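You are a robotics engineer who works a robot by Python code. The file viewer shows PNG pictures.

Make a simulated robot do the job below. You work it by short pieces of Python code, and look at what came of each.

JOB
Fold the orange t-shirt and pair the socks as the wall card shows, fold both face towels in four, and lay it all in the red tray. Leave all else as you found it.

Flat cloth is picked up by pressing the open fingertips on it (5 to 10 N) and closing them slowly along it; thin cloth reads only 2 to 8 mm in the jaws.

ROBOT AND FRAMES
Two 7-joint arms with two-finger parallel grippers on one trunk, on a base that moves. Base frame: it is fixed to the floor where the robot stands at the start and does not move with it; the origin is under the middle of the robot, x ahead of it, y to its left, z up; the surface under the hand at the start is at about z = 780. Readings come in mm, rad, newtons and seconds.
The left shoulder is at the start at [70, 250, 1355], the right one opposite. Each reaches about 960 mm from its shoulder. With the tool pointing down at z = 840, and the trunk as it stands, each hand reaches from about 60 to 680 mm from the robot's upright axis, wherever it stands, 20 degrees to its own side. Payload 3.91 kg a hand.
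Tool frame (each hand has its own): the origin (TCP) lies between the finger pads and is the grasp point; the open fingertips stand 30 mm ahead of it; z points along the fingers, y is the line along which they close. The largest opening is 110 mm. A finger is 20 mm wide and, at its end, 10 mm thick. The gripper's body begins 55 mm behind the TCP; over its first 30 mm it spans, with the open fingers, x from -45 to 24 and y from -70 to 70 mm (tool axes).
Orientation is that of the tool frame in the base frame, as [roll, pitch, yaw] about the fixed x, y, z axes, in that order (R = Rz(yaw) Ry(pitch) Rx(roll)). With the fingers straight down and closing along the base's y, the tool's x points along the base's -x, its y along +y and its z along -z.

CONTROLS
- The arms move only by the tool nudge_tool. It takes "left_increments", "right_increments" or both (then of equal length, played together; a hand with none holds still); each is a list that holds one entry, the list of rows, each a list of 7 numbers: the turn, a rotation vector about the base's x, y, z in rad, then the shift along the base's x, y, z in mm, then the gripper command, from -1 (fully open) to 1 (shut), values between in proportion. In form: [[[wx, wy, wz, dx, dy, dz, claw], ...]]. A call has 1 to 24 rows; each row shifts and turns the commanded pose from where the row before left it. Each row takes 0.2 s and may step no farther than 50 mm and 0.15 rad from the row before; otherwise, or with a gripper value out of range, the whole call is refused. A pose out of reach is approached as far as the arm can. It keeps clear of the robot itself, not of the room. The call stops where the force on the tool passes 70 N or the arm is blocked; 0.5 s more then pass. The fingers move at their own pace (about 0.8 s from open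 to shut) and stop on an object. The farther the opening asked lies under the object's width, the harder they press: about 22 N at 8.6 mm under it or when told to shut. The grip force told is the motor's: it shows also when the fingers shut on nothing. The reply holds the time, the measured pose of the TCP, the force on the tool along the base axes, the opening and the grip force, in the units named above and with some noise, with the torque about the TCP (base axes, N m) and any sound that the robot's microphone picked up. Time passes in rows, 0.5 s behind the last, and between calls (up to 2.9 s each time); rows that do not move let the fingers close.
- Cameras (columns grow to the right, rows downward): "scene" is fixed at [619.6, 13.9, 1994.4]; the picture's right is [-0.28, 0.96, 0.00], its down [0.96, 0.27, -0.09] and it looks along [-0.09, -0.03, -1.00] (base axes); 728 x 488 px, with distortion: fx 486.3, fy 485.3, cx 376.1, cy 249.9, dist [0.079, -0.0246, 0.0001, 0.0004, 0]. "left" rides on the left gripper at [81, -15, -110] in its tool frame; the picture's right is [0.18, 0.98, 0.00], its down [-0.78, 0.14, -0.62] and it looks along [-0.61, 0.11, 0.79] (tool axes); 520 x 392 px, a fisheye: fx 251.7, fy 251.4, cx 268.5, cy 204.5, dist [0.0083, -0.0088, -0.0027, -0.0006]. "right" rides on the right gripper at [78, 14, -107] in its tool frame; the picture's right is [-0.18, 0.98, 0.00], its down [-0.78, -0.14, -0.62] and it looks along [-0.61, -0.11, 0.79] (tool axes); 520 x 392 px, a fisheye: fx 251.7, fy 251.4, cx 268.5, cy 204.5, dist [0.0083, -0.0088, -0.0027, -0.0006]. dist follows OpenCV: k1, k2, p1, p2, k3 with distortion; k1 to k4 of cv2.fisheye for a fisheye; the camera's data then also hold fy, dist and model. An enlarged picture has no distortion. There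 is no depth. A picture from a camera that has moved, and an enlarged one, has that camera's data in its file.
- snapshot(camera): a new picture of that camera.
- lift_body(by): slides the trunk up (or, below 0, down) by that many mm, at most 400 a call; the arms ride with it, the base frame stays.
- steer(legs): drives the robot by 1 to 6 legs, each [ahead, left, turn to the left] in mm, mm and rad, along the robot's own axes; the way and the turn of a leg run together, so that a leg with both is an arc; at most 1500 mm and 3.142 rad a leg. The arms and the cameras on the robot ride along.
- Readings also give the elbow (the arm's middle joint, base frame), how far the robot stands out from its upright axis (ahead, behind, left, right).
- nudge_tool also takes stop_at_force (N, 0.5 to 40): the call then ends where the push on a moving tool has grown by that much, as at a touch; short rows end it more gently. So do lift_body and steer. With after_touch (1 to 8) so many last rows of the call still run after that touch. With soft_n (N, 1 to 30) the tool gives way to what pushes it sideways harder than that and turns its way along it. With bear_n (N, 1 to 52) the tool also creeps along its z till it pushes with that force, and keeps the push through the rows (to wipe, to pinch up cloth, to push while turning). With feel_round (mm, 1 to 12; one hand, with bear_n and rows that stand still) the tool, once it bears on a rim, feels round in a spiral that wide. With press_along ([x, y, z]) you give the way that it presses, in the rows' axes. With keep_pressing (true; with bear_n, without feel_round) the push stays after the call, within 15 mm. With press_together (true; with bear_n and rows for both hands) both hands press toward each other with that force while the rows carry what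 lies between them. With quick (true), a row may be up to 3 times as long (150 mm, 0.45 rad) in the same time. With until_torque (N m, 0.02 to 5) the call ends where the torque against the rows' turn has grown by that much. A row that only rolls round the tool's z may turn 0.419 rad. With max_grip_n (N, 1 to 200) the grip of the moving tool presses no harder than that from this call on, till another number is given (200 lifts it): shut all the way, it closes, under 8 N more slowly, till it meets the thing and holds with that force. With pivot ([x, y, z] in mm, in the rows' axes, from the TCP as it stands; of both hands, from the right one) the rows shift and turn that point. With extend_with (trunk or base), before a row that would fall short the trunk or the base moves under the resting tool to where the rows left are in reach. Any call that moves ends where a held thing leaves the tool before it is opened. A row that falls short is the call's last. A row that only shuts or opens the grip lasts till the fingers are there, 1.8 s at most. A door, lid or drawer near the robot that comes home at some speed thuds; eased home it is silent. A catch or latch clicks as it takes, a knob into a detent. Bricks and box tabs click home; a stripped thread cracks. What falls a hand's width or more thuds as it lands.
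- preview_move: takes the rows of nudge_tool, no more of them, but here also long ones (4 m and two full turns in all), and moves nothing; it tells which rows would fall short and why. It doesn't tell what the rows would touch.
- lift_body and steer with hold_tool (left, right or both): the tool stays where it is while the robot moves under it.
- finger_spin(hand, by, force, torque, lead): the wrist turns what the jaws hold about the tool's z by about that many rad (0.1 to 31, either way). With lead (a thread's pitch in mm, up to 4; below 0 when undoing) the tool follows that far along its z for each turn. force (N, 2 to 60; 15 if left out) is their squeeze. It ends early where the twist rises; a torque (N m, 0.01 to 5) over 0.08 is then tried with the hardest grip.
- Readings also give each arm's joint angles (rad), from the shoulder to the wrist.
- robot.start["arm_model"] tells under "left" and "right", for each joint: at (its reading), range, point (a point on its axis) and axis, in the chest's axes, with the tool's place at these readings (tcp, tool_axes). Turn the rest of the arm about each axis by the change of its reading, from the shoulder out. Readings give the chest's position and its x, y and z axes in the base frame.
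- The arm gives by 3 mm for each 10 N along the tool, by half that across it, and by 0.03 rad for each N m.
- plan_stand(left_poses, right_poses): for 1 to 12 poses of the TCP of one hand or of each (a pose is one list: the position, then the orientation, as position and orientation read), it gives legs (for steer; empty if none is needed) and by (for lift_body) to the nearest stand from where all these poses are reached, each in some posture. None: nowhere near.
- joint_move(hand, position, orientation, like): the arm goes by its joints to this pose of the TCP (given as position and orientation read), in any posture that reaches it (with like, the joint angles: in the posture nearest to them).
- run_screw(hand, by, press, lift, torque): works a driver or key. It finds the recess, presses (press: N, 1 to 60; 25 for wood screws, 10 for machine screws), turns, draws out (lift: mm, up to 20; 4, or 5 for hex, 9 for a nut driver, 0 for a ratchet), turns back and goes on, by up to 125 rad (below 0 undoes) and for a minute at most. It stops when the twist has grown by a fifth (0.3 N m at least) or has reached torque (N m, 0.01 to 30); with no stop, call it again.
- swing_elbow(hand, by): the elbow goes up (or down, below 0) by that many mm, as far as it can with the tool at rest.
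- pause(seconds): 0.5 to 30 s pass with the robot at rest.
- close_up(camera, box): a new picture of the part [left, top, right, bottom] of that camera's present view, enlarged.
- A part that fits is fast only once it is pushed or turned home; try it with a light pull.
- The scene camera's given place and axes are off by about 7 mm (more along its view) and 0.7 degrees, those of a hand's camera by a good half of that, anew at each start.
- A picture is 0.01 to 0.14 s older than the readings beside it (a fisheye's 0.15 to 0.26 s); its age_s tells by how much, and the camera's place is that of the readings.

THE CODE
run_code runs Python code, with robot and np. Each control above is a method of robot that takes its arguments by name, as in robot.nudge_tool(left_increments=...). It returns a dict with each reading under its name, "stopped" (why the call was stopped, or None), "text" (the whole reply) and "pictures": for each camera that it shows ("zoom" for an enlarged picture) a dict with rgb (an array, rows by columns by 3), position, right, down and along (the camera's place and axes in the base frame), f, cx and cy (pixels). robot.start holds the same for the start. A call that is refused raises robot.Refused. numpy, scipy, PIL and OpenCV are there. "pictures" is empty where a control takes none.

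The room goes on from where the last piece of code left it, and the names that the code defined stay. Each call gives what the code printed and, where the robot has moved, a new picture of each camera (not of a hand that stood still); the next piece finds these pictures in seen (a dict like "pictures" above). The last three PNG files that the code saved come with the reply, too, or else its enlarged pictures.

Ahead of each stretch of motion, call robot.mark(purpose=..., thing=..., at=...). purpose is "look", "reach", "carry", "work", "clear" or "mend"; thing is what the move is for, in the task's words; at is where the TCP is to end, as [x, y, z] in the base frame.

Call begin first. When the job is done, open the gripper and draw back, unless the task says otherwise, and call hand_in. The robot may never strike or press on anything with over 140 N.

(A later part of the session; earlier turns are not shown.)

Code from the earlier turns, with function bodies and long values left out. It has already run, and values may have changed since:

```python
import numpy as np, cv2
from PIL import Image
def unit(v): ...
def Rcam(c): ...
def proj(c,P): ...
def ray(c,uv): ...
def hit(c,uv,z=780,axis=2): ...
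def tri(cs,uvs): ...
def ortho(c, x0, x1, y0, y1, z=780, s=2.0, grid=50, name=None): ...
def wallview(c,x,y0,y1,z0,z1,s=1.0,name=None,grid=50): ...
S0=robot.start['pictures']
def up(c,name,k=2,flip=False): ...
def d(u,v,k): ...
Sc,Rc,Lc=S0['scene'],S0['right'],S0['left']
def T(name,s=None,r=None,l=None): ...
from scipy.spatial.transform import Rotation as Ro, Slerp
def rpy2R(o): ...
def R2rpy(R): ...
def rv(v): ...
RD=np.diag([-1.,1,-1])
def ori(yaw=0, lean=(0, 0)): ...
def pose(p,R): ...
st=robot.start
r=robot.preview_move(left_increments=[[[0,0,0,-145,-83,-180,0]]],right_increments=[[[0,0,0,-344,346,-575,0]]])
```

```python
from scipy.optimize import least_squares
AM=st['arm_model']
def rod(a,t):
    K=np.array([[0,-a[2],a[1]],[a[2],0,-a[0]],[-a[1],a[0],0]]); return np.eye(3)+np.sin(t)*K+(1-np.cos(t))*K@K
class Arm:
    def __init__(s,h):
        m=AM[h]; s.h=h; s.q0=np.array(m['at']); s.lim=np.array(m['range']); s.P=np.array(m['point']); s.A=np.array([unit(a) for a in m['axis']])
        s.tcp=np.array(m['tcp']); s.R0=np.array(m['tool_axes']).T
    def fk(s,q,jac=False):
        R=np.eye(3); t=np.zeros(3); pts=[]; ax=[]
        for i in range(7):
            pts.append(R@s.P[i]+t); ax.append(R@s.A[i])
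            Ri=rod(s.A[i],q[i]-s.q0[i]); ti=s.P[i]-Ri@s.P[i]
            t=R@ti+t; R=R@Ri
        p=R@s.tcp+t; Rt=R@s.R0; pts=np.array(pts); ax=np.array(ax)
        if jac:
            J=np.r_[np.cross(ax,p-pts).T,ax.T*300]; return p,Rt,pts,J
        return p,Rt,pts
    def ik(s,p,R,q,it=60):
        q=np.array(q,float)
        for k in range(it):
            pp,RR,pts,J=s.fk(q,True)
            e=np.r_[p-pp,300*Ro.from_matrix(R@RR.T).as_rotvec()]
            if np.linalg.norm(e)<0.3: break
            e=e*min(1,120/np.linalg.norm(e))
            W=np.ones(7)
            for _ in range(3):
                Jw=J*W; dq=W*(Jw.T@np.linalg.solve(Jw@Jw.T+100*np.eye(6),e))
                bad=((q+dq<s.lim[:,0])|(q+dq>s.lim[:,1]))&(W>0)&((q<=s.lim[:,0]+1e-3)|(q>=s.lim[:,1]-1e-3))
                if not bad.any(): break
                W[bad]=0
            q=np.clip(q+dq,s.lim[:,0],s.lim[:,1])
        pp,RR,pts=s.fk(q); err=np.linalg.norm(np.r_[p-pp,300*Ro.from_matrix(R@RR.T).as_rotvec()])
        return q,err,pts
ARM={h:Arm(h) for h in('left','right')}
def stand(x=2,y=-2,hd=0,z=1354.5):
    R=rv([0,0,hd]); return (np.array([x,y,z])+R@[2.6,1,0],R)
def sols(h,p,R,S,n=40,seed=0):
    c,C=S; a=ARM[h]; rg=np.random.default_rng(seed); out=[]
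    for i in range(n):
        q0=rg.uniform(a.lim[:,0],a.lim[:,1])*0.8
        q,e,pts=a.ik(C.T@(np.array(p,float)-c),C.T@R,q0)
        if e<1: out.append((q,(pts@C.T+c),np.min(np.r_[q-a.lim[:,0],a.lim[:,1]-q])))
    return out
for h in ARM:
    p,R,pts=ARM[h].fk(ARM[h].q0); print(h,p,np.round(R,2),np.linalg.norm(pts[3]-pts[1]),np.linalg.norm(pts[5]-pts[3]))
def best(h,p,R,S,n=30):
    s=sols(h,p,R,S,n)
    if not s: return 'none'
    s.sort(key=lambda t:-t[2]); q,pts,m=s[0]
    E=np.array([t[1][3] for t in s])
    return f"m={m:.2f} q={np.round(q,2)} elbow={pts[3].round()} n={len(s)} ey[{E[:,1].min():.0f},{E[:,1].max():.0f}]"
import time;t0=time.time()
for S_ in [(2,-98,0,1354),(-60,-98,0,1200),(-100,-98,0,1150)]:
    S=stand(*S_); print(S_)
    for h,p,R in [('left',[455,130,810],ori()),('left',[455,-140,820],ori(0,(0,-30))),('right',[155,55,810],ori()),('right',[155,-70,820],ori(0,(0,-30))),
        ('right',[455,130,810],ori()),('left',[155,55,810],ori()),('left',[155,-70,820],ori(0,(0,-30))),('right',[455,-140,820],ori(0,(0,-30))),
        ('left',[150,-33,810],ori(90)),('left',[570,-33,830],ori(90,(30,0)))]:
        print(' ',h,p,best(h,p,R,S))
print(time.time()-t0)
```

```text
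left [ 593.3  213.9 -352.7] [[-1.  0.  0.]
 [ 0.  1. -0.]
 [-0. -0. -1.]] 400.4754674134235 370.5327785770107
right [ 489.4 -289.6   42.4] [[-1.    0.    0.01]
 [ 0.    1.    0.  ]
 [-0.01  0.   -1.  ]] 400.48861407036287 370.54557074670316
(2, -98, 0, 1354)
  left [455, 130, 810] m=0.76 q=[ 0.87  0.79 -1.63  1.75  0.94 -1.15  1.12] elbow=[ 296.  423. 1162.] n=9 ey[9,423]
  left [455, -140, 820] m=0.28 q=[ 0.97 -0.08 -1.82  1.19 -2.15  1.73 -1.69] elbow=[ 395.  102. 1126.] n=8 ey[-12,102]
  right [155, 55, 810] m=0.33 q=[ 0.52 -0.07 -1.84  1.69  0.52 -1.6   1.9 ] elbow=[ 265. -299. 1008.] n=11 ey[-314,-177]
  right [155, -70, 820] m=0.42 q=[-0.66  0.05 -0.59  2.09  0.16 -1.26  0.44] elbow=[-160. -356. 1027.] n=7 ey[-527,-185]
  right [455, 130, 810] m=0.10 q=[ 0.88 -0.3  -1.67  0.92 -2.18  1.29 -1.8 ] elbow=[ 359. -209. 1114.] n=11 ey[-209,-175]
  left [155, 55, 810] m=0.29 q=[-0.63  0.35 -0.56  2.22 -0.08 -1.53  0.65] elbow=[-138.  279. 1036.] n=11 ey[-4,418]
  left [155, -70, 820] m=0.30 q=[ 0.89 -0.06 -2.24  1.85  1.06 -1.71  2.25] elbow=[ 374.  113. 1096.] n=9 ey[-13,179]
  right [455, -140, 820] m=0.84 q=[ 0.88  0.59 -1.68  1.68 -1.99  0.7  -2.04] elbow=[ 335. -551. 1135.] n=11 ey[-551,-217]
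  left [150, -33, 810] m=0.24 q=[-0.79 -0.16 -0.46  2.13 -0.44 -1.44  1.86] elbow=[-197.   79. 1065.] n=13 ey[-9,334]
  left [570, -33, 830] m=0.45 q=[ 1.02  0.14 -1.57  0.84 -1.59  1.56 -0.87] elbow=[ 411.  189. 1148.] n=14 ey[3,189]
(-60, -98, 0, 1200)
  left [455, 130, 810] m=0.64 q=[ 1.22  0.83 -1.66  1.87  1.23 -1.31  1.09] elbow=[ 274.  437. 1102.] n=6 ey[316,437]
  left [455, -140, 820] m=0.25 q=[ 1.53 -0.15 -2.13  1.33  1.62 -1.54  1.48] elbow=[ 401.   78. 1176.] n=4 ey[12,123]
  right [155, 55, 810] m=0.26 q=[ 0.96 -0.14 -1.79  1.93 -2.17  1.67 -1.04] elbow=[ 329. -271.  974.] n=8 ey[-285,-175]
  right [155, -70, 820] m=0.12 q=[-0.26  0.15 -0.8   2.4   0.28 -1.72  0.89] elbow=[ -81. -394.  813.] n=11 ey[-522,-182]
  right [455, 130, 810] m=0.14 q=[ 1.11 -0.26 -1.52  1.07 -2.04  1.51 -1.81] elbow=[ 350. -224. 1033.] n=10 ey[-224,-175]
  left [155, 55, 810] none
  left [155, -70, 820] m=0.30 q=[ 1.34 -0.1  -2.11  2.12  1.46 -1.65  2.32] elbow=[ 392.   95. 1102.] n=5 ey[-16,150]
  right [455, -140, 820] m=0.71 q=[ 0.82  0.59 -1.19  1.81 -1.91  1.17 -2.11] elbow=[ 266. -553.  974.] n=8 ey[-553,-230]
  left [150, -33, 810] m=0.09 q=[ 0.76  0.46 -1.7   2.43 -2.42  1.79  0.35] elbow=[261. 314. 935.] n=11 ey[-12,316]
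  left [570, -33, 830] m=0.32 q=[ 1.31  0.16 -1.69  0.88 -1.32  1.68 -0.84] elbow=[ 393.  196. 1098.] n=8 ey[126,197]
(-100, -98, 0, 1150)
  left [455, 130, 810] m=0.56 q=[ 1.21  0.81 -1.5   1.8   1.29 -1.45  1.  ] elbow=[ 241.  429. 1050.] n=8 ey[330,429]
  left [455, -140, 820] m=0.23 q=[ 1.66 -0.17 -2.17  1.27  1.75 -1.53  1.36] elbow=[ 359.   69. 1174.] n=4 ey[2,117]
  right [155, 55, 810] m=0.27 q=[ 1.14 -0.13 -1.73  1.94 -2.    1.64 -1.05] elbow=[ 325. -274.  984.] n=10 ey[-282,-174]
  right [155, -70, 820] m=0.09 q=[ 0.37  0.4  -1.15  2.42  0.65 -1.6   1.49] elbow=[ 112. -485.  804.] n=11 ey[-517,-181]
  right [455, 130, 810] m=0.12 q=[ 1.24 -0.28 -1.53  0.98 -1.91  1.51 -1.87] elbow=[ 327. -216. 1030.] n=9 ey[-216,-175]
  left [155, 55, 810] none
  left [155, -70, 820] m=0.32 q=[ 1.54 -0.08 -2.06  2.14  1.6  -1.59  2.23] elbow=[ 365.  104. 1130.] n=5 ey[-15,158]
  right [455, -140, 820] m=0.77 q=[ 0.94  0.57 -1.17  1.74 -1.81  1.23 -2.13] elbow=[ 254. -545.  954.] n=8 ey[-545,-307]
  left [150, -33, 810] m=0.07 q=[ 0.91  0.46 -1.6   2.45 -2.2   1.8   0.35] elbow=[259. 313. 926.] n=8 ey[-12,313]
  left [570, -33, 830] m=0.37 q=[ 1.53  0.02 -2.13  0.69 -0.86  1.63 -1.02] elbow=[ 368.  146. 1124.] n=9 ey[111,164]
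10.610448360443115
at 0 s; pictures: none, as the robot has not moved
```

```python
def tcp_from_tip(tip,R): return np.array(tip,float)-30*R[:,2]
def swivels(h,p,R,S,q0=None,n=40):
    # trace the self-motion curve of family A
    c,C=S; a=ARM[h]; pl=C.T@(np.array(p,float)-c); Rl=C.T@R
    out=[]
    seeds=[[0.6,0.4,-1.0,1.7,0.6,-1.4,1.0],[0.0,0.3,-0.4,2.0,0.2,-1.5,0.3],[0.9,0,-1.8,1.5,1.0,-1.4,1.6],[0.6,0.4,-1.0,1.7,0.6,-1.4,-1.0]] if q0 is None else [q0]
    for sd in seeds:
        q,e,pts=a.ik(pl,Rl,sd)
        if e>1 or q[5]>0: continue
        for sg in(1,-1):
            qq=q.copy(); prev=None
            for k in range(n):
                J=a.fk(qq,True)[3]; nv=np.linalg.svd(J)[2][-1]
                if prev is None: nv=nv*sg
                elif nv@prev<0: nv=-nv
                prev=nv
                q2,e,pts=a.ik(pl,Rl,np.clip(qq+0.15*nv,a.lim[:,0],a.lim[:,1]),10)
                if e>1 or np.linalg.norm(q2-qq)<0.03: break
                qq=q2; out.append((qq,pts@C.T+c,np.min(np.r_[qq-a.lim[:,0],a.lim[:,1]-qq])))
        break
    return out
def bestA(h,p,R,S,ymax=370,zmin=930):
    s=[t for t in swivels(h,p,R,S) if t[1][3,1]<ymax and t[1][3,2]>zmin]
    if not s: return 'none'
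    q,pts,m=max(s,key=lambda t:t[2]); E=np.array([t[1][3] for t in s])
    return f"m={m:.2f} q={np.round(q,2)} elb={pts[3].round()} ey[{E[:,1].min():.0f},{E[:,1].max():.0f}]"
for S_ in [(-10,-98,0,1354),(-30,-98,0,1280),(-60,-98,0,1250)]:
    S=stand(*S_); print(S_)
    for h,p,R in [('left',[465,140,780],ori()),('left',[465,-8,930],ori(0,(0,-15))),('left',[465,-160,795],ori(0,(0,-35))),('right',[152,57,780],ori()),('right',[152,-70,795],ori(0,(0,-35))),
        ('left',[150,-33,780],ori(-90)),('left',[360,-33,970],ori(-90,(10,0))),('left',[575,-33,800],ori(-90,(30,0)))]:
        print(' ',h,p,bestA(h,tcp_from_tip(p,R),R,S))
```

```text
(-10, -98, 0, 1354)
  left [465, 140, 780] m=0.47 q=[ 0.27  0.57 -0.72  1.7   0.61 -1.54  0.66] elb=[ 167.  358. 1028.] ey[4,367]
  left [465, -8, 930] m=0.57 q=[ 1.42  0.35 -1.97  1.81  1.3  -1.43  1.54] elb=[ 435.  273. 1291.] ey[132,296]
  left [465, -160, 795] m=0.17 q=[ 0.88 -0.24 -1.69  0.91  0.82 -1.82  1.3 ] elb=[ 354.   41. 1109.] ey[-15,42]
  right [152, 57, 780] m=0.35 q=[ 0.39 -0.04 -1.7   1.68  0.4  -1.66  1.75] elb=[ 210. -309.  986.] ey[-312,-177]
  right [152, -70, 795] m=0.41 q=[-0.65  0.09 -0.51  2.1   0.33 -1.22  0.36] elb=[-170. -373. 1026.] ey[-563,-187]
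  left [150, -33, 780] m=0.39 q=[-0.65  0.02 -0.59  2.12 -0.33 -1.55 -1.07] elb=[-170.  151. 1025.] ey[-4,337]
  left [360, -33, 970] m=0.43 q=[ 1.11  0.53 -1.57  2.09  1.29 -1.57 -0.01] elb=[ 377.  337. 1196.] ey[151,337]
  left [575, -33, 800] m=0.43 q=[ 1.06  0.03 -1.63  0.59  1.62 -1.55 -1.01] elb=[ 407.  146. 1158.] ey[6,146]
(-30, -98, 0, 1280)
  left [465, 140, 780] m=0.31 q=[ 0.36  0.59 -0.67  1.8   0.68 -1.7   0.69] elb=[172. 365. 968.] ey[326,365]
  left [465, -8, 930] m=0.56 q=[ 1.62  0.34 -2.01  1.84  1.49 -1.42  1.5 ] elb=[ 421.  271. 1293.] ey[130,298]
  left [465, -160, 795] m=0.18 q=[ 1.11 -0.21 -1.83  1.06  1.13 -1.83  1.39] elb=[ 383.   51. 1105.] ey[-15,58]
  right [152, 57, 780] m=0.30 q=[ 0.71 -0.11 -1.83  1.82  0.71 -1.67  2.  ] elb=[ 292. -285.  977.] ey[-297,-176]
  right [152, -70, 795] m=0.23 q=[-0.57  0.13 -0.59  2.28  0.31 -1.41  0.54] elb=[-163. -388.  937.] ey[-566,-185]
  left [150, -33, 780] m=0.22 q=[-0.68 -0.12 -0.57  2.29 -0.43 -1.73 -1.24] elb=[-196.   94.  961.] ey[-10,333]
  left [360, -33, 970] m=0.41 q=[ 1.29  0.53 -1.54  2.11  1.48 -1.59  0.01] elb=[ 380.  337. 1183.] ey[152,337]
  left [575, -33, 800] m=0.47 q=[ 1.26  0.08 -1.89  0.73  1.94 -1.53 -0.95] elb=[ 417.  166. 1153.] ey[107,172]
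(-60, -98, 0, 1250)
  left [465, 140, 780] m=0.25 q=[ 0.44  0.56 -0.65  1.76  0.71 -1.76  0.67] elb=[169. 356. 945.] ey[340,359]
  left [465, -8, 930] m=0.55 q=[ 1.7   0.33 -2.01  1.77  1.57 -1.41  1.42] elb=[ 390.  266. 1291.] ey[134,293]
  left [465, -160, 795] m=0.17 q=[ 1.18 -0.22 -1.83  1.02  1.18 -1.83  1.34] elb=[ 364.   48. 1101.] ey[-15,54]
  right [152, 57, 780] m=0.30 q=[ 0.78 -0.1  -1.76  1.85  0.79 -1.7   1.97] elb=[ 283. -288.  966.] ey[-293,-175]
  right [152, -70, 795] m=0.19 q=[ 0.3   0.62 -1.39  2.32  0.47 -1.13  1.48] elb=[ 113. -562.  930.] ey[-566,-184]
  left [150, -33, 780] m=0.19 q=[ 0.51  0.51 -1.57  2.33  0.53 -1.79  0.12] elb=[184. 331. 937.] ey[-11,331]
  left [360, -33, 970] m=0.47 q=[ 1.51  0.52 -1.68  2.04  1.63 -1.48 -0.05] elb=[ 365.  334. 1226.] ey[157,336]
  left [575, -33, 800] m=0.41 q=[ 1.32  0.01 -1.99  0.59  2.06 -1.58 -1.05] elb=[ 394.  137. 1143.] ey[83,145]
at 0 s; pictures: none, as the robot has not moved
```

```python
LAST=dict(st)
def upd(r,show=True):
    global LAST
    for k,v in r.items():
        if k not in('pictures','text'): LAST[k]=v
    if show:
        print('t',r.get('clock'),'stopped',r['stopped'])
        for h in('left','right'):
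            if h+'_position' in r:
                print(' ',h,'p',np.round(r[h+'_position'],1),'tip',tip(h).round(1),'o',np.round(r[h+'_orientation'],2),'F',r[h+'_force'],'w',r[h+'_width'],'g',r[h+'_grip_force'],'\n     elb',r[h+'_elbow'],'q',np.round(r[h+'_joint angles'],2))
        print('  base',r.get('robot x, y, heading'),'chest',r.get('chest position'))
        extra=[l for l in r['text'].split('\n') if not l.split(':')[0].strip() in st.keys()]
        if extra: print('  ',extra)
    return r
def cur(h): return np.array(LAST[h+'_position'],float),rpy2R(LAST[h+'_orientation'])
def tip(h):
    p,R=cur(h); return p+30*R[:,2]
def curS():
    return np.array(LAST['chest position'],float),np.array(LAST['chest axes'],float).T
robot.mark(purpose='reach',thing='orange t-shirt',at=[575,117,998])
r=upd(robot.steer(legs=[[-25,-96,0]]))
print(r['text']); print(r['pictures'].keys())
```

```text
t 4.6 stopped stopped in leg 1: the robot was blocked (the scanner: something stands in the base's way); the commanded pose is now the measured one
  left p [580.4 139.7 997.6] tip [580.3 139.6 967.6] o [-3.14 -0.    3.14] F [-0.1, -0.4, -0.3] w 110.0 g 0.1 
     elb [274.9, 300.9, 1047.0] q [ 0.58  0.34 -0.47  1.65  0.58 -2.01  0.52]
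  right p [ 479.8 -364.1 1392.8] tip [ 479.9 -364.1 1362.8] o [3.14 0.   3.14] F [0.1, -0.1, 0.1] w 110.0 g 0.1 
     elb [182.0, -588.9, 1624.1] q [-0.4   2.38  0.65  1.89 -0.85  1.42 -2.44]
  base [-19.4, -72.1, 0.001] chest [-14.6, -73.8, 1354.5]
   ['stops so far: 1', "stopped in leg 1: the robot was blocked (the scanner: something stands in the base's way); the commanded pose is now the measured one"]
clock: 4.6
left_position: [580.4, 139.7, 997.6]
left_orientation: [-3.138, -0.004, 3.14]
left_force: [-0.1, -0.4, -0.3]
left_torque: [0.05, -0.01, 0.0]
left_width: 110.0
left_grip_force: 0.1
left_joint angles: [0.583, 0.337, -0.466, 1.648, 0.583, -2.011, 0.518]
left_elbow: [274.9, 300.9, 1047.0]
right_position: [479.8, -364.1, 1392.8]
right_orientation: [3.14, 0.003, 3.142]
right_force: [0.1, -0.1, 0.1]
right_torque: [0.01, 0.01, 0.0]
right_width: 110.0
right_grip_force: 0.1
right_joint angles: [-0.401, 2.384, 0.654, 1.892, -0.846, 1.424, -2.442]
right_elbow: [182.0, -588.9, 1624.1]
trunk travel left (down, up): [-790.0, 150.0]
robot x, y, heading: [-19.4, -72.1, 0.001]
stands out: [660.0, 290.0, 450.0, 600.0]
chest position: [-14.6, -73.8, 1354.5]
chest axes: [[1.0, 0.0001, -0.0034], [-0.0001, 1.0, 0.0005], [0.0034, -0.0005, 1.0]]
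stops so far: 1
stopped in leg 1: the robot was blocked (the scanner: something stands in the base's way); the commanded pose is now the measured one
dict_keys([])
at 5 s; pictures: scene, right, left
```

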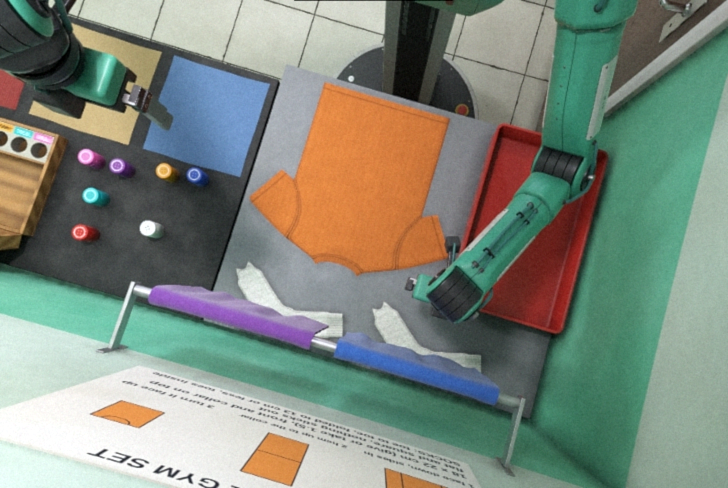

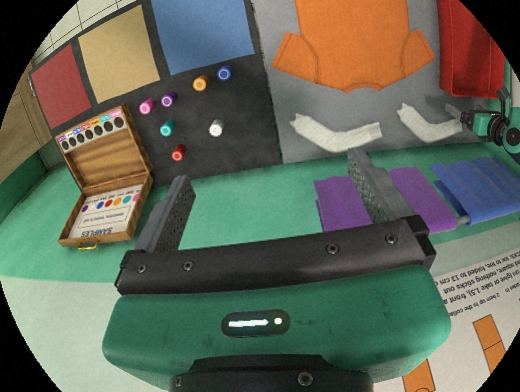

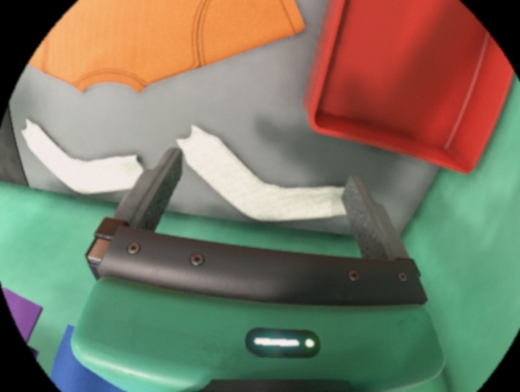

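```python
S1=dict(seen)
S=curS()
for h,p,R in [('left',[465,140,780],ori()),('left',[465,-160,795],ori(0,(0,-35))),('right',[152,57,780],ori()),('right',[152,-70,795],ori(0,(0,-35))),
   ('left',[152,-252,780],ori()),('left',[152,-125,795],ori(0,(0,35))),('right',[465,-335,780],ori()),('right',[465,-35,795],ori(0,(0,35))),
   ('left',[150,-33,780],ori(-90)),('right',[150,-163,780],ori(90)),('left',[575,-33,800],ori(-90,(30,0))),('right',[575,-163,800],ori(90,(30,0)))]:
    print(' ',h,p,bestA(h,tcp_from_tip(p,R),R,S,zmin=900))
up(S1['right'],'b.png',2.5)
up(S1['left'],'c.png',2.5)
up(S1['scene'],'a.png',2)
```

```text
left [465, 140, 780] m=0.45 q=[ 0.3   0.52 -0.73  1.67  0.58 -1.56  0.68] elb=[ 170.  363. 1021.] ey[26,370]
  left [465, -160, 795] m=0.08 q=[ 0.85 -0.32 -1.61  0.78  0.72 -1.82  1.23] elb=[ 330.   33. 1107.] ey[6,33]
  right [152, 57, 780] m=0.39 q=[ 0.55 -0.01 -1.83  1.73  0.53 -1.59  1.88] elb=[ 256. -298. 1012.] ey[-312,-154]
  right [152, -70, 795] m=0.40 q=[-0.6   0.21 -0.54  2.12  0.4  -1.2   0.45] elb=[-156. -397. 1020.] ey[-560,-169]
  left [152, -252, 780] m=0.30 q=[ 0.26 -0.1  -1.56  1.6   0.27 -1.7   1.59] elb=[155. 118. 973.] ey[8,118]
  left [152, -125, 795] m=0.45 q=[-0.58  0.1  -0.6   2.06  0.3  -1.21  0.47] elb=[-154.  207. 1012.] ey[20,369]
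  right [465, -335, 780] m=0.84 q=[ 0.83  0.82 -1.53  1.68  0.98 -1.15  0.97] elb=[ 264. -601. 1161.] ey[-601,-175]
  right [465, -35, 795] m=0.22 q=[ 0.94 -0.18 -1.77  0.98  0.92 -1.79  1.33] elb=[ 363. -234. 1121.] ey[-238,-156]
  left [150, -33, 780] m=0.43 q=[ 0.54  0.43 -1.85  2.08  0.41 -1.53  0.26] elb=[ 238.  326. 1033.] ey[14,337]
  right [150, -163, 780] m=0.36 q=[-0.69 -0.02 -0.48  2.15 -0.31 -1.53 -1.19] elb=[-190. -306. 1035.] ey[-533,-162]
  left [575, -33, 800] m=0.33 q=[ 1.04 -0.07 -1.53  0.43  1.53 -1.58 -1.07] elb=[ 394.  128. 1154.] ey[31,128]
  right [575, -163, 800] m=0.46 q=[ 1.09  0.06 -1.73  0.59  1.72 -1.53 -1.05] elb=[ 405. -329. 1168.] ey[-330,-179]
at 5 s; pictures: b.png, c.png, a.png
```

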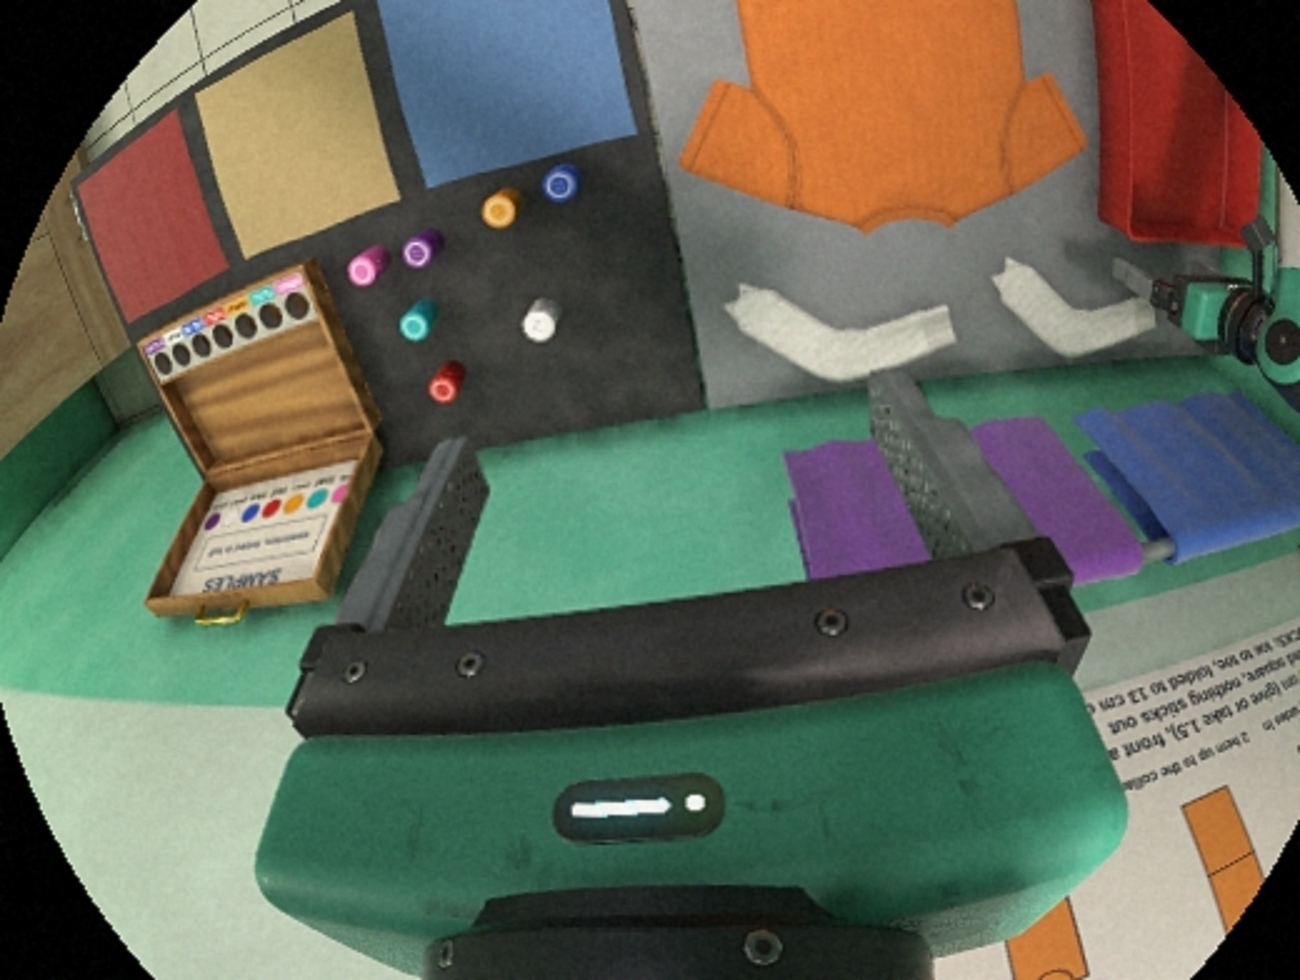

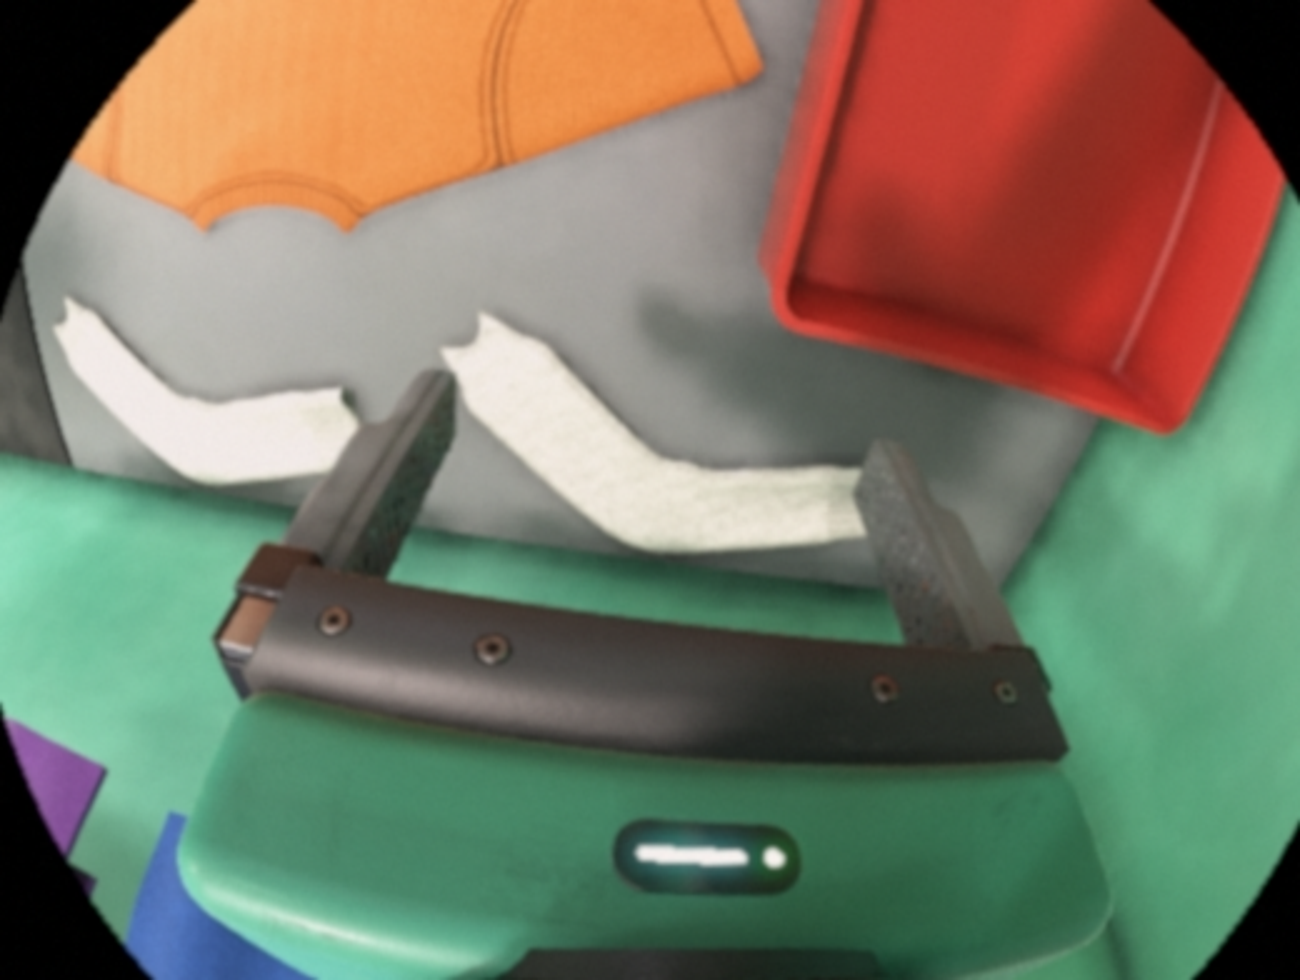

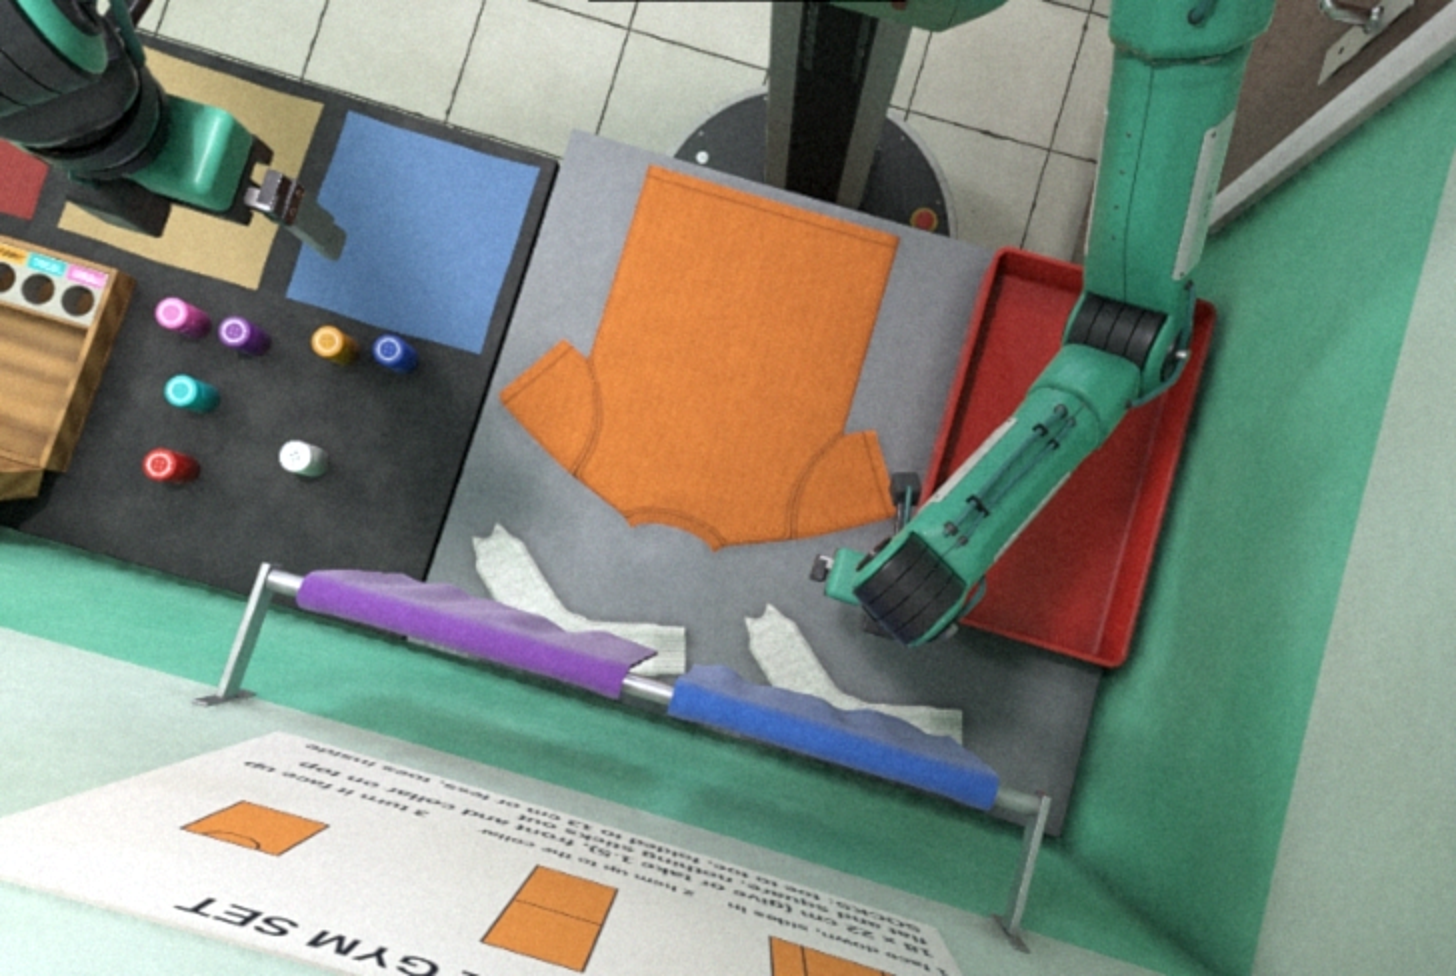

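```python
def zoom(cam,box): 
    return robot.close_up(camera=cam,box=[int(b) for b in box])['pictures']['zoom']
def zoomW(cam,c,x0,x1,y0,y1,z=783,pad=0):
    P=[[x,y,z] for x in(x0,x1) for y in(y0,y1)]; uv=proj(c,P); H,W=c['rgb'].shape[:2]
    b=[max(0,uv[:,0].min()-pad),max(0,uv[:,1].min()-pad),min(W,uv[:,0].max()+pad),min(H,uv[:,1].max()+pad)]
    return zoom(cam,b)
Z1=zoomW('scene',Sc,100,620,-390,190)
im=ortho(Z1,100,620,-390,190,z=783,s=2,name='top.png')
im0=ortho(Z1,100,620,-390,190,z=783,s=2,grid=0)
hsv=cv2.cvtColor(im0,cv2.COLOR_RGB2HSV); m=((hsv[...,0]>6)&(hsv[...,0]<22)&(hsv[...,1]>110)).astype(np.uint8)
cn=max(cv2.findContours(m,cv2.RETR_EXTERNAL,cv2.CHAIN_APPROX_NONE)[0],key=cv2.contourArea)
ap=cv2.approxPolyDP(cn,5,True)[:,0]
print([(620-v/2,190-u/2) for u,v in ap])
def jpath(h,q1,n=11):
    c,C=curS(); q0=np.array(LAST[h+'_joint angles'])
    for t in np.linspace(0,1,n):
        p,R,pts=ARM[h].fk(q0+(np.array(q1)-q0)*t); print(round(t,1),'tcp',(C@p+c).round(),'elb',(C@pts[3]+c).round(),'wr',(C@pts[5]+c).round())
print(bestA('right',[160,50,900],ori(),curS()))
jpath('right',[0.6,0.1,-1.7,1.95,0.6,-1.65,1.8])
```

```text
[(np.float64(482.5), np.float64(160.5)), (np.float64(470.5), np.float64(158.5)), (np.float64(468.5), np.float64(152.0)), (np.float64(443.5), np.float64(143.0)), (np.float64(386.5), np.float64(106.0)), (np.float64(399.5), np.float64(70.0)), (np.float64(139.5), np.float64(70.0)), (np.float64(136.0), np.float64(-262.0)), (np.float64(395.0), np.float64(-265.5)), (np.float64(398.5), np.float64(-268.0)), (np.float64(383.5), np.float64(-299.0)), (np.float64(384.5), np.float64(-304.5)), (np.float64(469.0), np.float64(-358.5)), (np.float64(475.5), np.float64(-358.0)), (np.float64(484.0), np.float64(-350.0)), (np.float64(529.5), np.float64(-274.0)),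 (np.float64(571.5), np.float64(-175.5)), (np.float64(586.5), np.float64(-154.5)), (np.float64(573.5), np.float64(-122.5)), (np.float64(572.0), np.float64(-91.0)), (np.float64(577.0), np.float64(-64.5)), (np.float64(587.5), np.float64(-44.5)), (np.float64(574.5), np.float64(-26.5)), (np.float64(531.0), np.float64(79.0))]
m=0.34 q=[ 0.79 -0.06 -1.87  1.94  0.77 -1.66  2.08] elb=[ 329. -279. 1071.] ey[-303,-153]
0.0 tcp [ 475. -363. 1395.] elb [ 182. -589. 1624.] wr [ 474. -364. 1585.]
0.1 tcp [ 496. -411. 1362.] elb [ 136. -652. 1567.] wr [ 467. -489. 1533.]
0.2 tcp [ 521. -454. 1323.] elb [  99. -697. 1491.] wr [ 447. -578. 1446.]
0.3 tcp [ 546. -491. 1263.] elb [  76. -720. 1403.] wr [ 426. -619. 1335.]
0.4 tcp [ 564. -503. 1173.] elb [  70. -720. 1309.] wr [ 410. -605. 1219.]
0.5 tcp [ 568. -467. 1063.] elb [  82. -698. 1219.] wr [ 400. -539. 1117.]
0.6 tcp [ 548. -374.  956.] elb [ 109. -655. 1139.] wr [ 390. -433. 1045.]
0.7 tcp [ 493. -239.  880.] elb [ 148. -594. 1076.] wr [ 371. -305. 1009.]
0.8 tcp [ 402. -103.  848.] elb [ 193. -518. 1035.] wr [ 332. -176. 1009.]
0.9 tcp [289.  -6. 853.] elb [ 237. -433. 1018.] wr [ 271.  -65. 1033.]
1.0 tcp [184.  30. 877.] elb [ 274. -343. 1023.] wr [ 190.   15. 1066.]
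at 5 s; pictures: top.png
```

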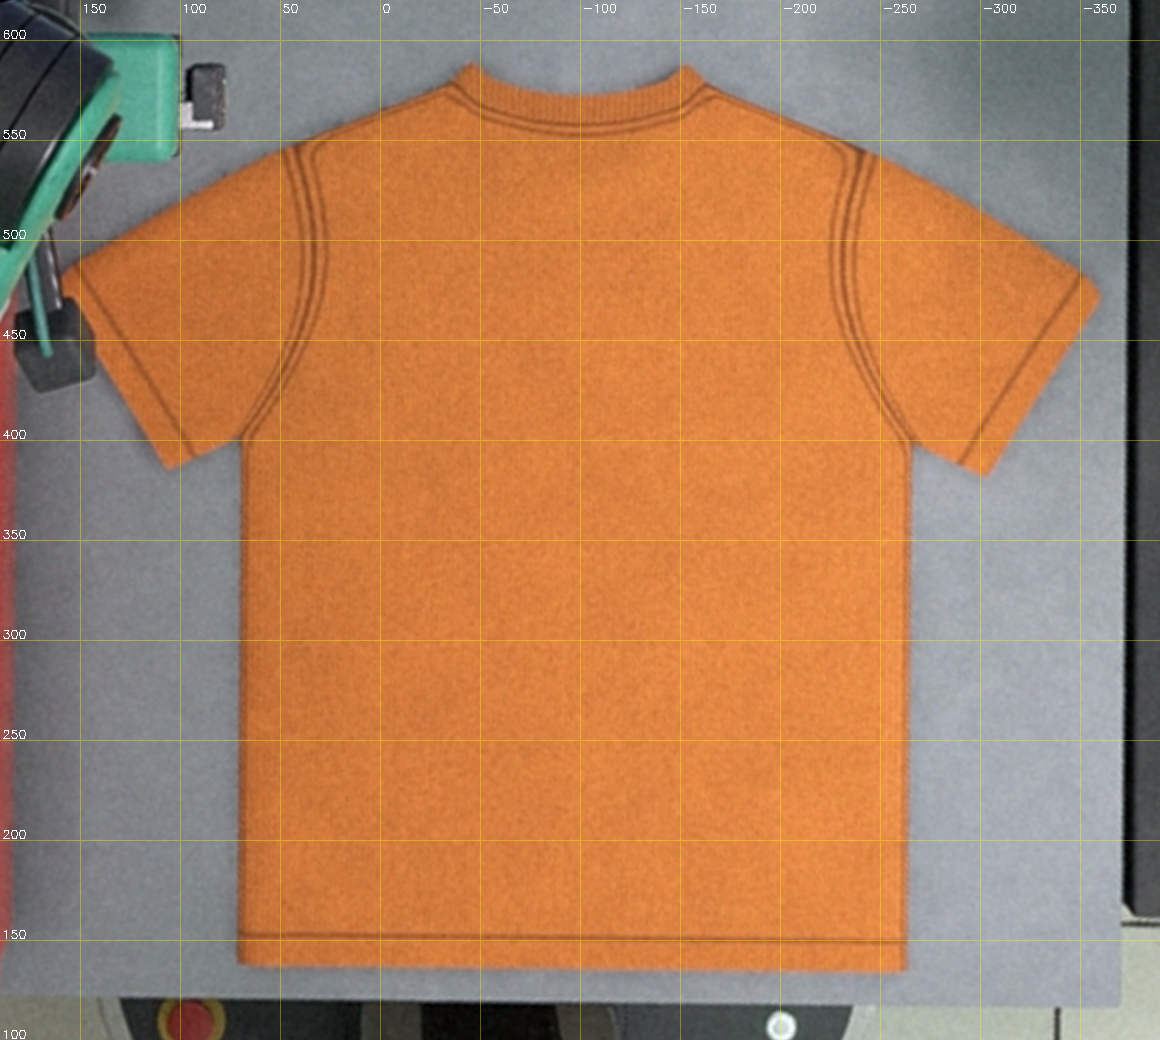

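```python
for p in ([200,-40,1020],[200,-100,1040]):
    s=swivels('right',p,ori(),curS())
    s.sort(key=lambda t:t[1][3,1])
    for t in s[::max(1,len(s)//6)]: print(p,np.round(t[0],2),t[1][3].round(),round(t[2],2))
s=swivels('right',[200,-40,1020],ori(),curS()); qb=max(s,key=lambda t:t[2])[0]; print(qb)
jpath('right',qb)
```

```text
[200, -40, 1020] [ 0.78  0.14 -1.56  2.3   0.88 -1.99  2.01] [ 332. -357. 1072.] 0.02
[200, -40, 1020] [ 0.96  0.13 -1.67  2.3   0.99 -1.84  2.13] [ 376. -354. 1123.] 0.17
[200, -40, 1020] [ 1.13  0.1  -1.79  2.3   1.07 -1.68  2.23] [ 411. -343. 1181.] 0.21
[200, -40, 1020] [ 1.31  0.05 -1.9   2.3   1.14 -1.5   2.31] [ 436. -324. 1244.] 0.21
[200, -40, 1020] [ 1.48 -0.02 -2.01  2.3   1.2  -1.31  2.39] [ 448. -296. 1311.] 0.21
[200, -40, 1020] [ 1.65 -0.11 -2.1   2.3   1.25 -1.12  2.47] [ 446. -262. 1376.] 0.21
[200, -40, 1020] [ 1.82 -0.21 -2.18  2.3   1.29 -0.92  2.54] [ 429. -222. 1437.] 0.19
[200, -40, 1020] [ 1.98 -0.33 -2.24  2.3   1.31 -0.72  2.61] [ 399. -178. 1491.] 0.07
[200, -100, 1040] [ 0.81  0.28 -1.53  2.46  0.94 -2.    2.02] [ 334. -414. 1087.] 0.01
[200, -100, 1040] [ 1.17  0.25 -1.78  2.46  1.09 -1.68  2.23] [ 410. -403. 1198.] 0.05
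[200, -100, 1040] [ 1.44  0.17 -1.97  2.46  1.16 -1.42  2.35] [ 444. -372. 1294.] 0.05
[200, -100, 1040] [ 1.69  0.04 -2.13  2.46  1.2  -1.14  2.47] [ 450. -321. 1391.] 0.05
[200, -100, 1040] [ 1.93 -0.13 -2.25  2.46  1.2  -0.85  2.61] [ 425. -255. 1480.] 0.05
[200, -100, 1040] [ 2.14 -0.32 -2.33  2.46  1.14 -0.57  2.78] [ 375. -185. 1546.] 0.05
[ 1.04340373  0.11643559 -1.73331742  2.30250987  1.03210594 -1.75905474
  2.17806134]
0.0 tcp [ 475. -363. 1395.] elb [ 182. -589. 1624.] wr [ 474. -364. 1585.]
0.1 tcp [ 483. -395. 1376.] elb [ 126. -652. 1571.] wr [ 453. -479. 1543.]
0.2 tcp [ 502. -420. 1360.] elb [  87. -696. 1496.] wr [ 429. -556. 1470.]
0.3 tcp [ 530. -441. 1332.] elb [  69. -720. 1407.] wr [ 412. -583. 1378.]
0.4 tcp [ 558. -440. 1278.] elb [  77. -721. 1315.] wr [ 409. -557. 1289.]
0.5 tcp [ 577. -393. 1202.] elb [ 110. -699. 1231.] wr [ 413. -486. 1218.]
0.6 tcp [ 569. -290. 1126.] elb [ 162. -657. 1164.] wr [ 412. -384. 1179.]
0.7 tcp [ 513. -159. 1073.] elb [ 227. -597. 1122.] wr [ 394. -270. 1171.]
0.8 tcp [ 408.  -51. 1044.] elb [ 293. -523. 1106.] wr [ 350. -165. 1184.]
0.9 tcp [ 287.   -9. 1028.] elb [ 352. -439. 1117.] wr [ 282.  -85. 1202.]
1.0 tcp [ 200.  -40. 1020.] elb [ 394. -350. 1151.] wr [ 200.  -40. 1210.]
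at 5 s; pictures: none, as the robot has not moved
```

```python
P=[175,30,950]
s=swivels('right',P,ori(),curS()); qb=max(s,key=lambda t:t[2])[0]; print(qb.round(2)); jpath('right',qb,6)
robot.mark(purpose='reach',thing='orange t-shirt (left hem corner)',at=P)
r=upd(robot.joint_move(hand='right',position=P,orientation=list(map(float,R2rpy(ori()))),like=list(map(float,qb))))
```

```text
[ 0.94 -0.05 -1.86  2.06  0.91 -1.67  2.17]
0.0 tcp [ 475. -363. 1395.] elb [ 182. -589. 1624.] wr [ 474. -364. 1585.]
0.2 tcp [ 513. -446. 1340.] elb [  88. -701. 1482.] wr [ 437. -580. 1451.]
0.4 tcp [ 571. -466. 1212.] elb [  79. -717. 1287.] wr [ 418. -578. 1234.]
0.6 tcp [ 573. -278. 1032.] elb [ 163. -633. 1127.] wr [ 422. -370. 1100.]
0.8 tcp [397.  -1. 959.] elb [ 286. -475. 1068.] wr [ 349. -112. 1106.]
1.0 tcp [175.  30. 950.] elb [ 370. -284. 1116.] wr [ 175.   30. 1140.]
Traceback (most recent call last):
  File "code13", line 5, in <module>
    r=upd(robot.joint_move(hand='right',position=P,orientation=list(map(float,R2rpy(ori()))),like=list(map(float,qb))))
          ~~~~~~~~~~~~~~~~^^^^^^^^^^^^^^^^^^^^^^^^^^^^^^^^^^^^^^^^^^^^^^^^^^^^^^^^^^^^^^^^^^^^^^^^^^^^^^^^^^^^^^^^^^^^
Refused: it found no way there; nothing moved
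at 5 s; pictures: scene
```

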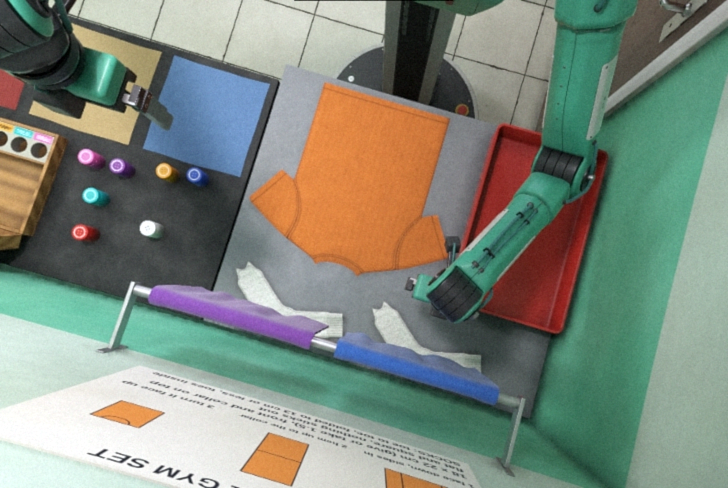

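```python
def jdev(h,q1):
    c,C=curS(); q0=np.array(LAST[h+'_joint angles']); ps=np.array([C@ARM[h].fk(q0+(np.array(q1)-q0)*t)[0]+c for t in np.linspace(0,1,15)])
    a,b=ps[0],ps[-1]; u=unit(b-a); t=np.clip((ps-a)@u,0,np.linalg.norm(b-a)); dv=np.linalg.norm(ps-a-np.outer(t,u),axis=1).max()
    return dv,ps[:,2].min()-min(a[2],b[2]),ps[:,0].max()
res=[]
for P in ([300,-50,980],[350,-100,1000],[400,-200,1050],[300,-150,1020],[400,-100,1050],[250,0,1000],[450,-250,1100]):
    s=swivels('right',P,ori(),curS())
    o=[(jdev('right',t[0]),t) for t in s[::2] if t[2]>0.1]
    dv,t=min(o,key=lambda a:a[0][0]); print(P,np.round(dv),t[0].round(2),t[1][3].round(),round(t[2],2))
    dv,t=max(o,key=lambda a:a[1][2]); print('    ',np.round(dv),t[0].round(2),t[1][3].round(),round(t[2],2))
```

```text
[300, -50, 980] [197.   0. 600.] [ 1.48  0.14 -2.05  2.12  1.22 -1.21  2.07] [ 447. -361. 1308.] 0.4
     [238.   0. 607.] [ 1.15  0.25 -1.77  2.12  1.07 -1.54  1.91] [ 407. -404. 1191.] 0.4
[350, -100, 1000] [174.   0. 594.] [ 1.66  0.25 -2.16  2.13  1.33 -1.04  1.93] [ 442. -404. 1380.] 0.38
     [225.   0. 610.] [ 1.18  0.42 -1.69  2.13  1.13 -1.54  1.74] [ 396. -467. 1212.] 0.38
[400, -200, 1050] [151.   0. 594.] [ 1.76  0.59 -2.14  2.19  1.42 -1.11  1.6 ] [ 389. -530. 1408.] 0.32
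     [220.   0. 606.] [ 1.09  0.69 -1.39  2.19  1.19 -1.67  1.45] [ 336. -564. 1209.] 0.32
[300, -150, 1020] [162.   0. 560.] [ 1.57  0.43 -2.08  2.35  1.2  -1.21  1.99] [ 422. -472. 1346.] 0.17
     [217.  -2. 576.] [ 0.88  0.54 -1.42  2.35  0.99 -1.81  1.69] [ 326. -512. 1133.] 0.17
[400, -100, 1050] [174.   0. 613.] [ 1.83  0.25 -2.17  2.06  1.56 -0.98  1.74] [ 432. -407. 1445.] 0.39
     [220.   0. 637.] [ 1.37  0.42 -1.69  2.06  1.31 -1.49  1.67] [ 416. -468. 1277.] 0.45
[250, 0, 1000] [216.   0. 604.] [ 1.49 -0.04 -2.01  2.11  1.26 -1.25  2.23] [ 448. -288. 1313.] 0.36
     [249.   0. 609.] [ 1.15  0.07 -1.77  2.11  1.1  -1.6   2.08] [ 415. -332. 1188.] 0.4
[450, -250, 1100] [146.   0. 610.] [ 2.02  0.64 -2.31  2.12  1.67 -1.    1.32] [ 354. -549. 1487.] 0.25
     [213.   0. 618.] [ 1.38  0.82 -1.54  2.12  1.41 -1.55  1.3 ] [ 334. -602. 1301.] 0.39
at 5 s; pictures: none, as the robot has not moved
```

```python
P=[350,-100,1000]
robot.mark(purpose='reach',thing='orange t-shirt (left hem corner)',at=P)
r=upd(robot.joint_move(hand='right',position=P,orientation=list(map(float,R2rpy(ori()))),like=[1.6,0.28,-2.1,2.13,1.31,-1.1,1.91]))
```

```text
Traceback (most recent call last):
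  File "code15", line 4, in <module>
    r=upd(robot.joint_move(hand='right',position=P,orientation=list(map(float,R2rpy(ori()))),like=[1.6,0.28,-2.1,2.13,1.31,-1.1,1.91]))
          ~~~~~~~~~~~~~~~~^^^^^^^^^^^^^^^^^^^^^^^^^^^^^^^^^^^^^^^^^^^^^^^^^^^^^^^^^^^^^^^^^^^^^^^^^^^^^^^^^^^^^^^^^^^^^^^^^^^^^^^^^^^^
Refused: it found no way there; nothing moved
at 5 s; pictures: scene
```

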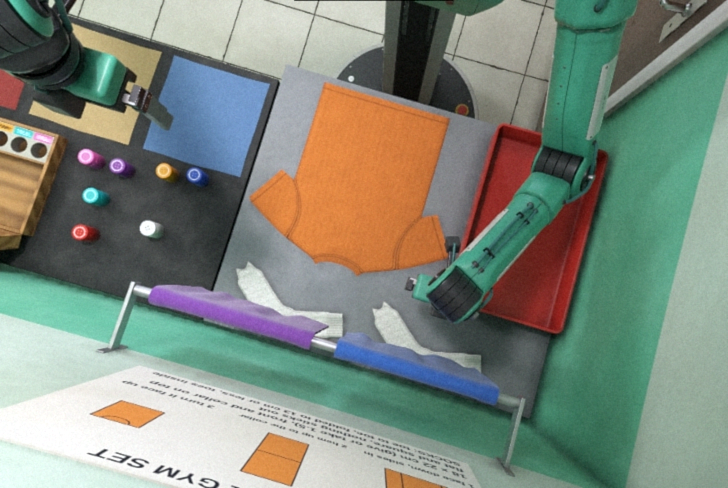

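```python
done=False
for P in ([300,-150,1020],[300,-250,1050],[330,-330,1080],[300,-350,1030],[400,-300,1100],[350,-420,1080],[400,-380,1180]):
    s=swivels('right',P,ori(),curS())
    o=[(jdev('right',t[0]),t) for t in s[::2] if t[2]>0.04]
    if not o: print(P,'none'); continue
    o.sort(key=lambda a:a[0][0])
    for dv,t in (o[0],o[len(o)//2]):
        print(P,np.round(dv),t[0].round(2),t[1][3].round(),round(t[2],2))
        if dv[2]>620: continue
        try:
            robot.mark(purpose='reach',thing='orange t-shirt (left hem corner)',at=P)
            r=upd(robot.joint_move(hand='right',position=P,orientation=list(map(float,R2rpy(ori()))),like=list(map(float,t[0])))); done=True; break
        except robot.Refused as e: print('   refused',e)
    if done: break
```

```text
[300, -150, 1020] [162.   0. 560.] [ 1.57  0.43 -2.08  2.35  1.2  -1.21  1.99] [ 422. -472. 1346.] 0.17
   refused it found no way there; nothing moved
[300, -150, 1020] [200.   0. 531.] [ 1.87  0.21 -2.36  2.35  1.25 -0.86  2.14] [ 432. -393. 1456.] 0.17
   refused it found no way there; nothing moved
[300, -250, 1050] none
[330, -330, 1080] [117.   0. 529.] [ 1.88  1.07 -2.25  2.47  1.34 -1.21  1.4 ] [ 252. -666. 1406.] 0.04
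t 10.9 stopped None
  left p [580.4 139.6 997.6] tip [580.3 139.6 967.6] o [-3.14 -0.    3.14] F [-0.3, -0.3, -0.1] w 110.0 g 0.0 
     elb [275.0, 301.0, 1048.1] q [ 0.58  0.34 -0.47  1.65  0.58 -2.01  0.52]
  right p [ 330.1 -330.2 1079.4] tip [ 330.  -330.1 1049.4] o [ 3.14 -0.    3.14] F [0.0, 0.3, 0.1] w 110.0 g 0.0 
     elb [247.1, -669.9, 1395.1] q [ 1.83  1.09 -2.19  2.48  1.33 -1.24  1.4 ]
  base [-19.4, -72.1, 0.001] chest [-15.0, -74.2, 1355.4]
   ['stops so far: 1']
at 11 s; pictures: scene, right
```

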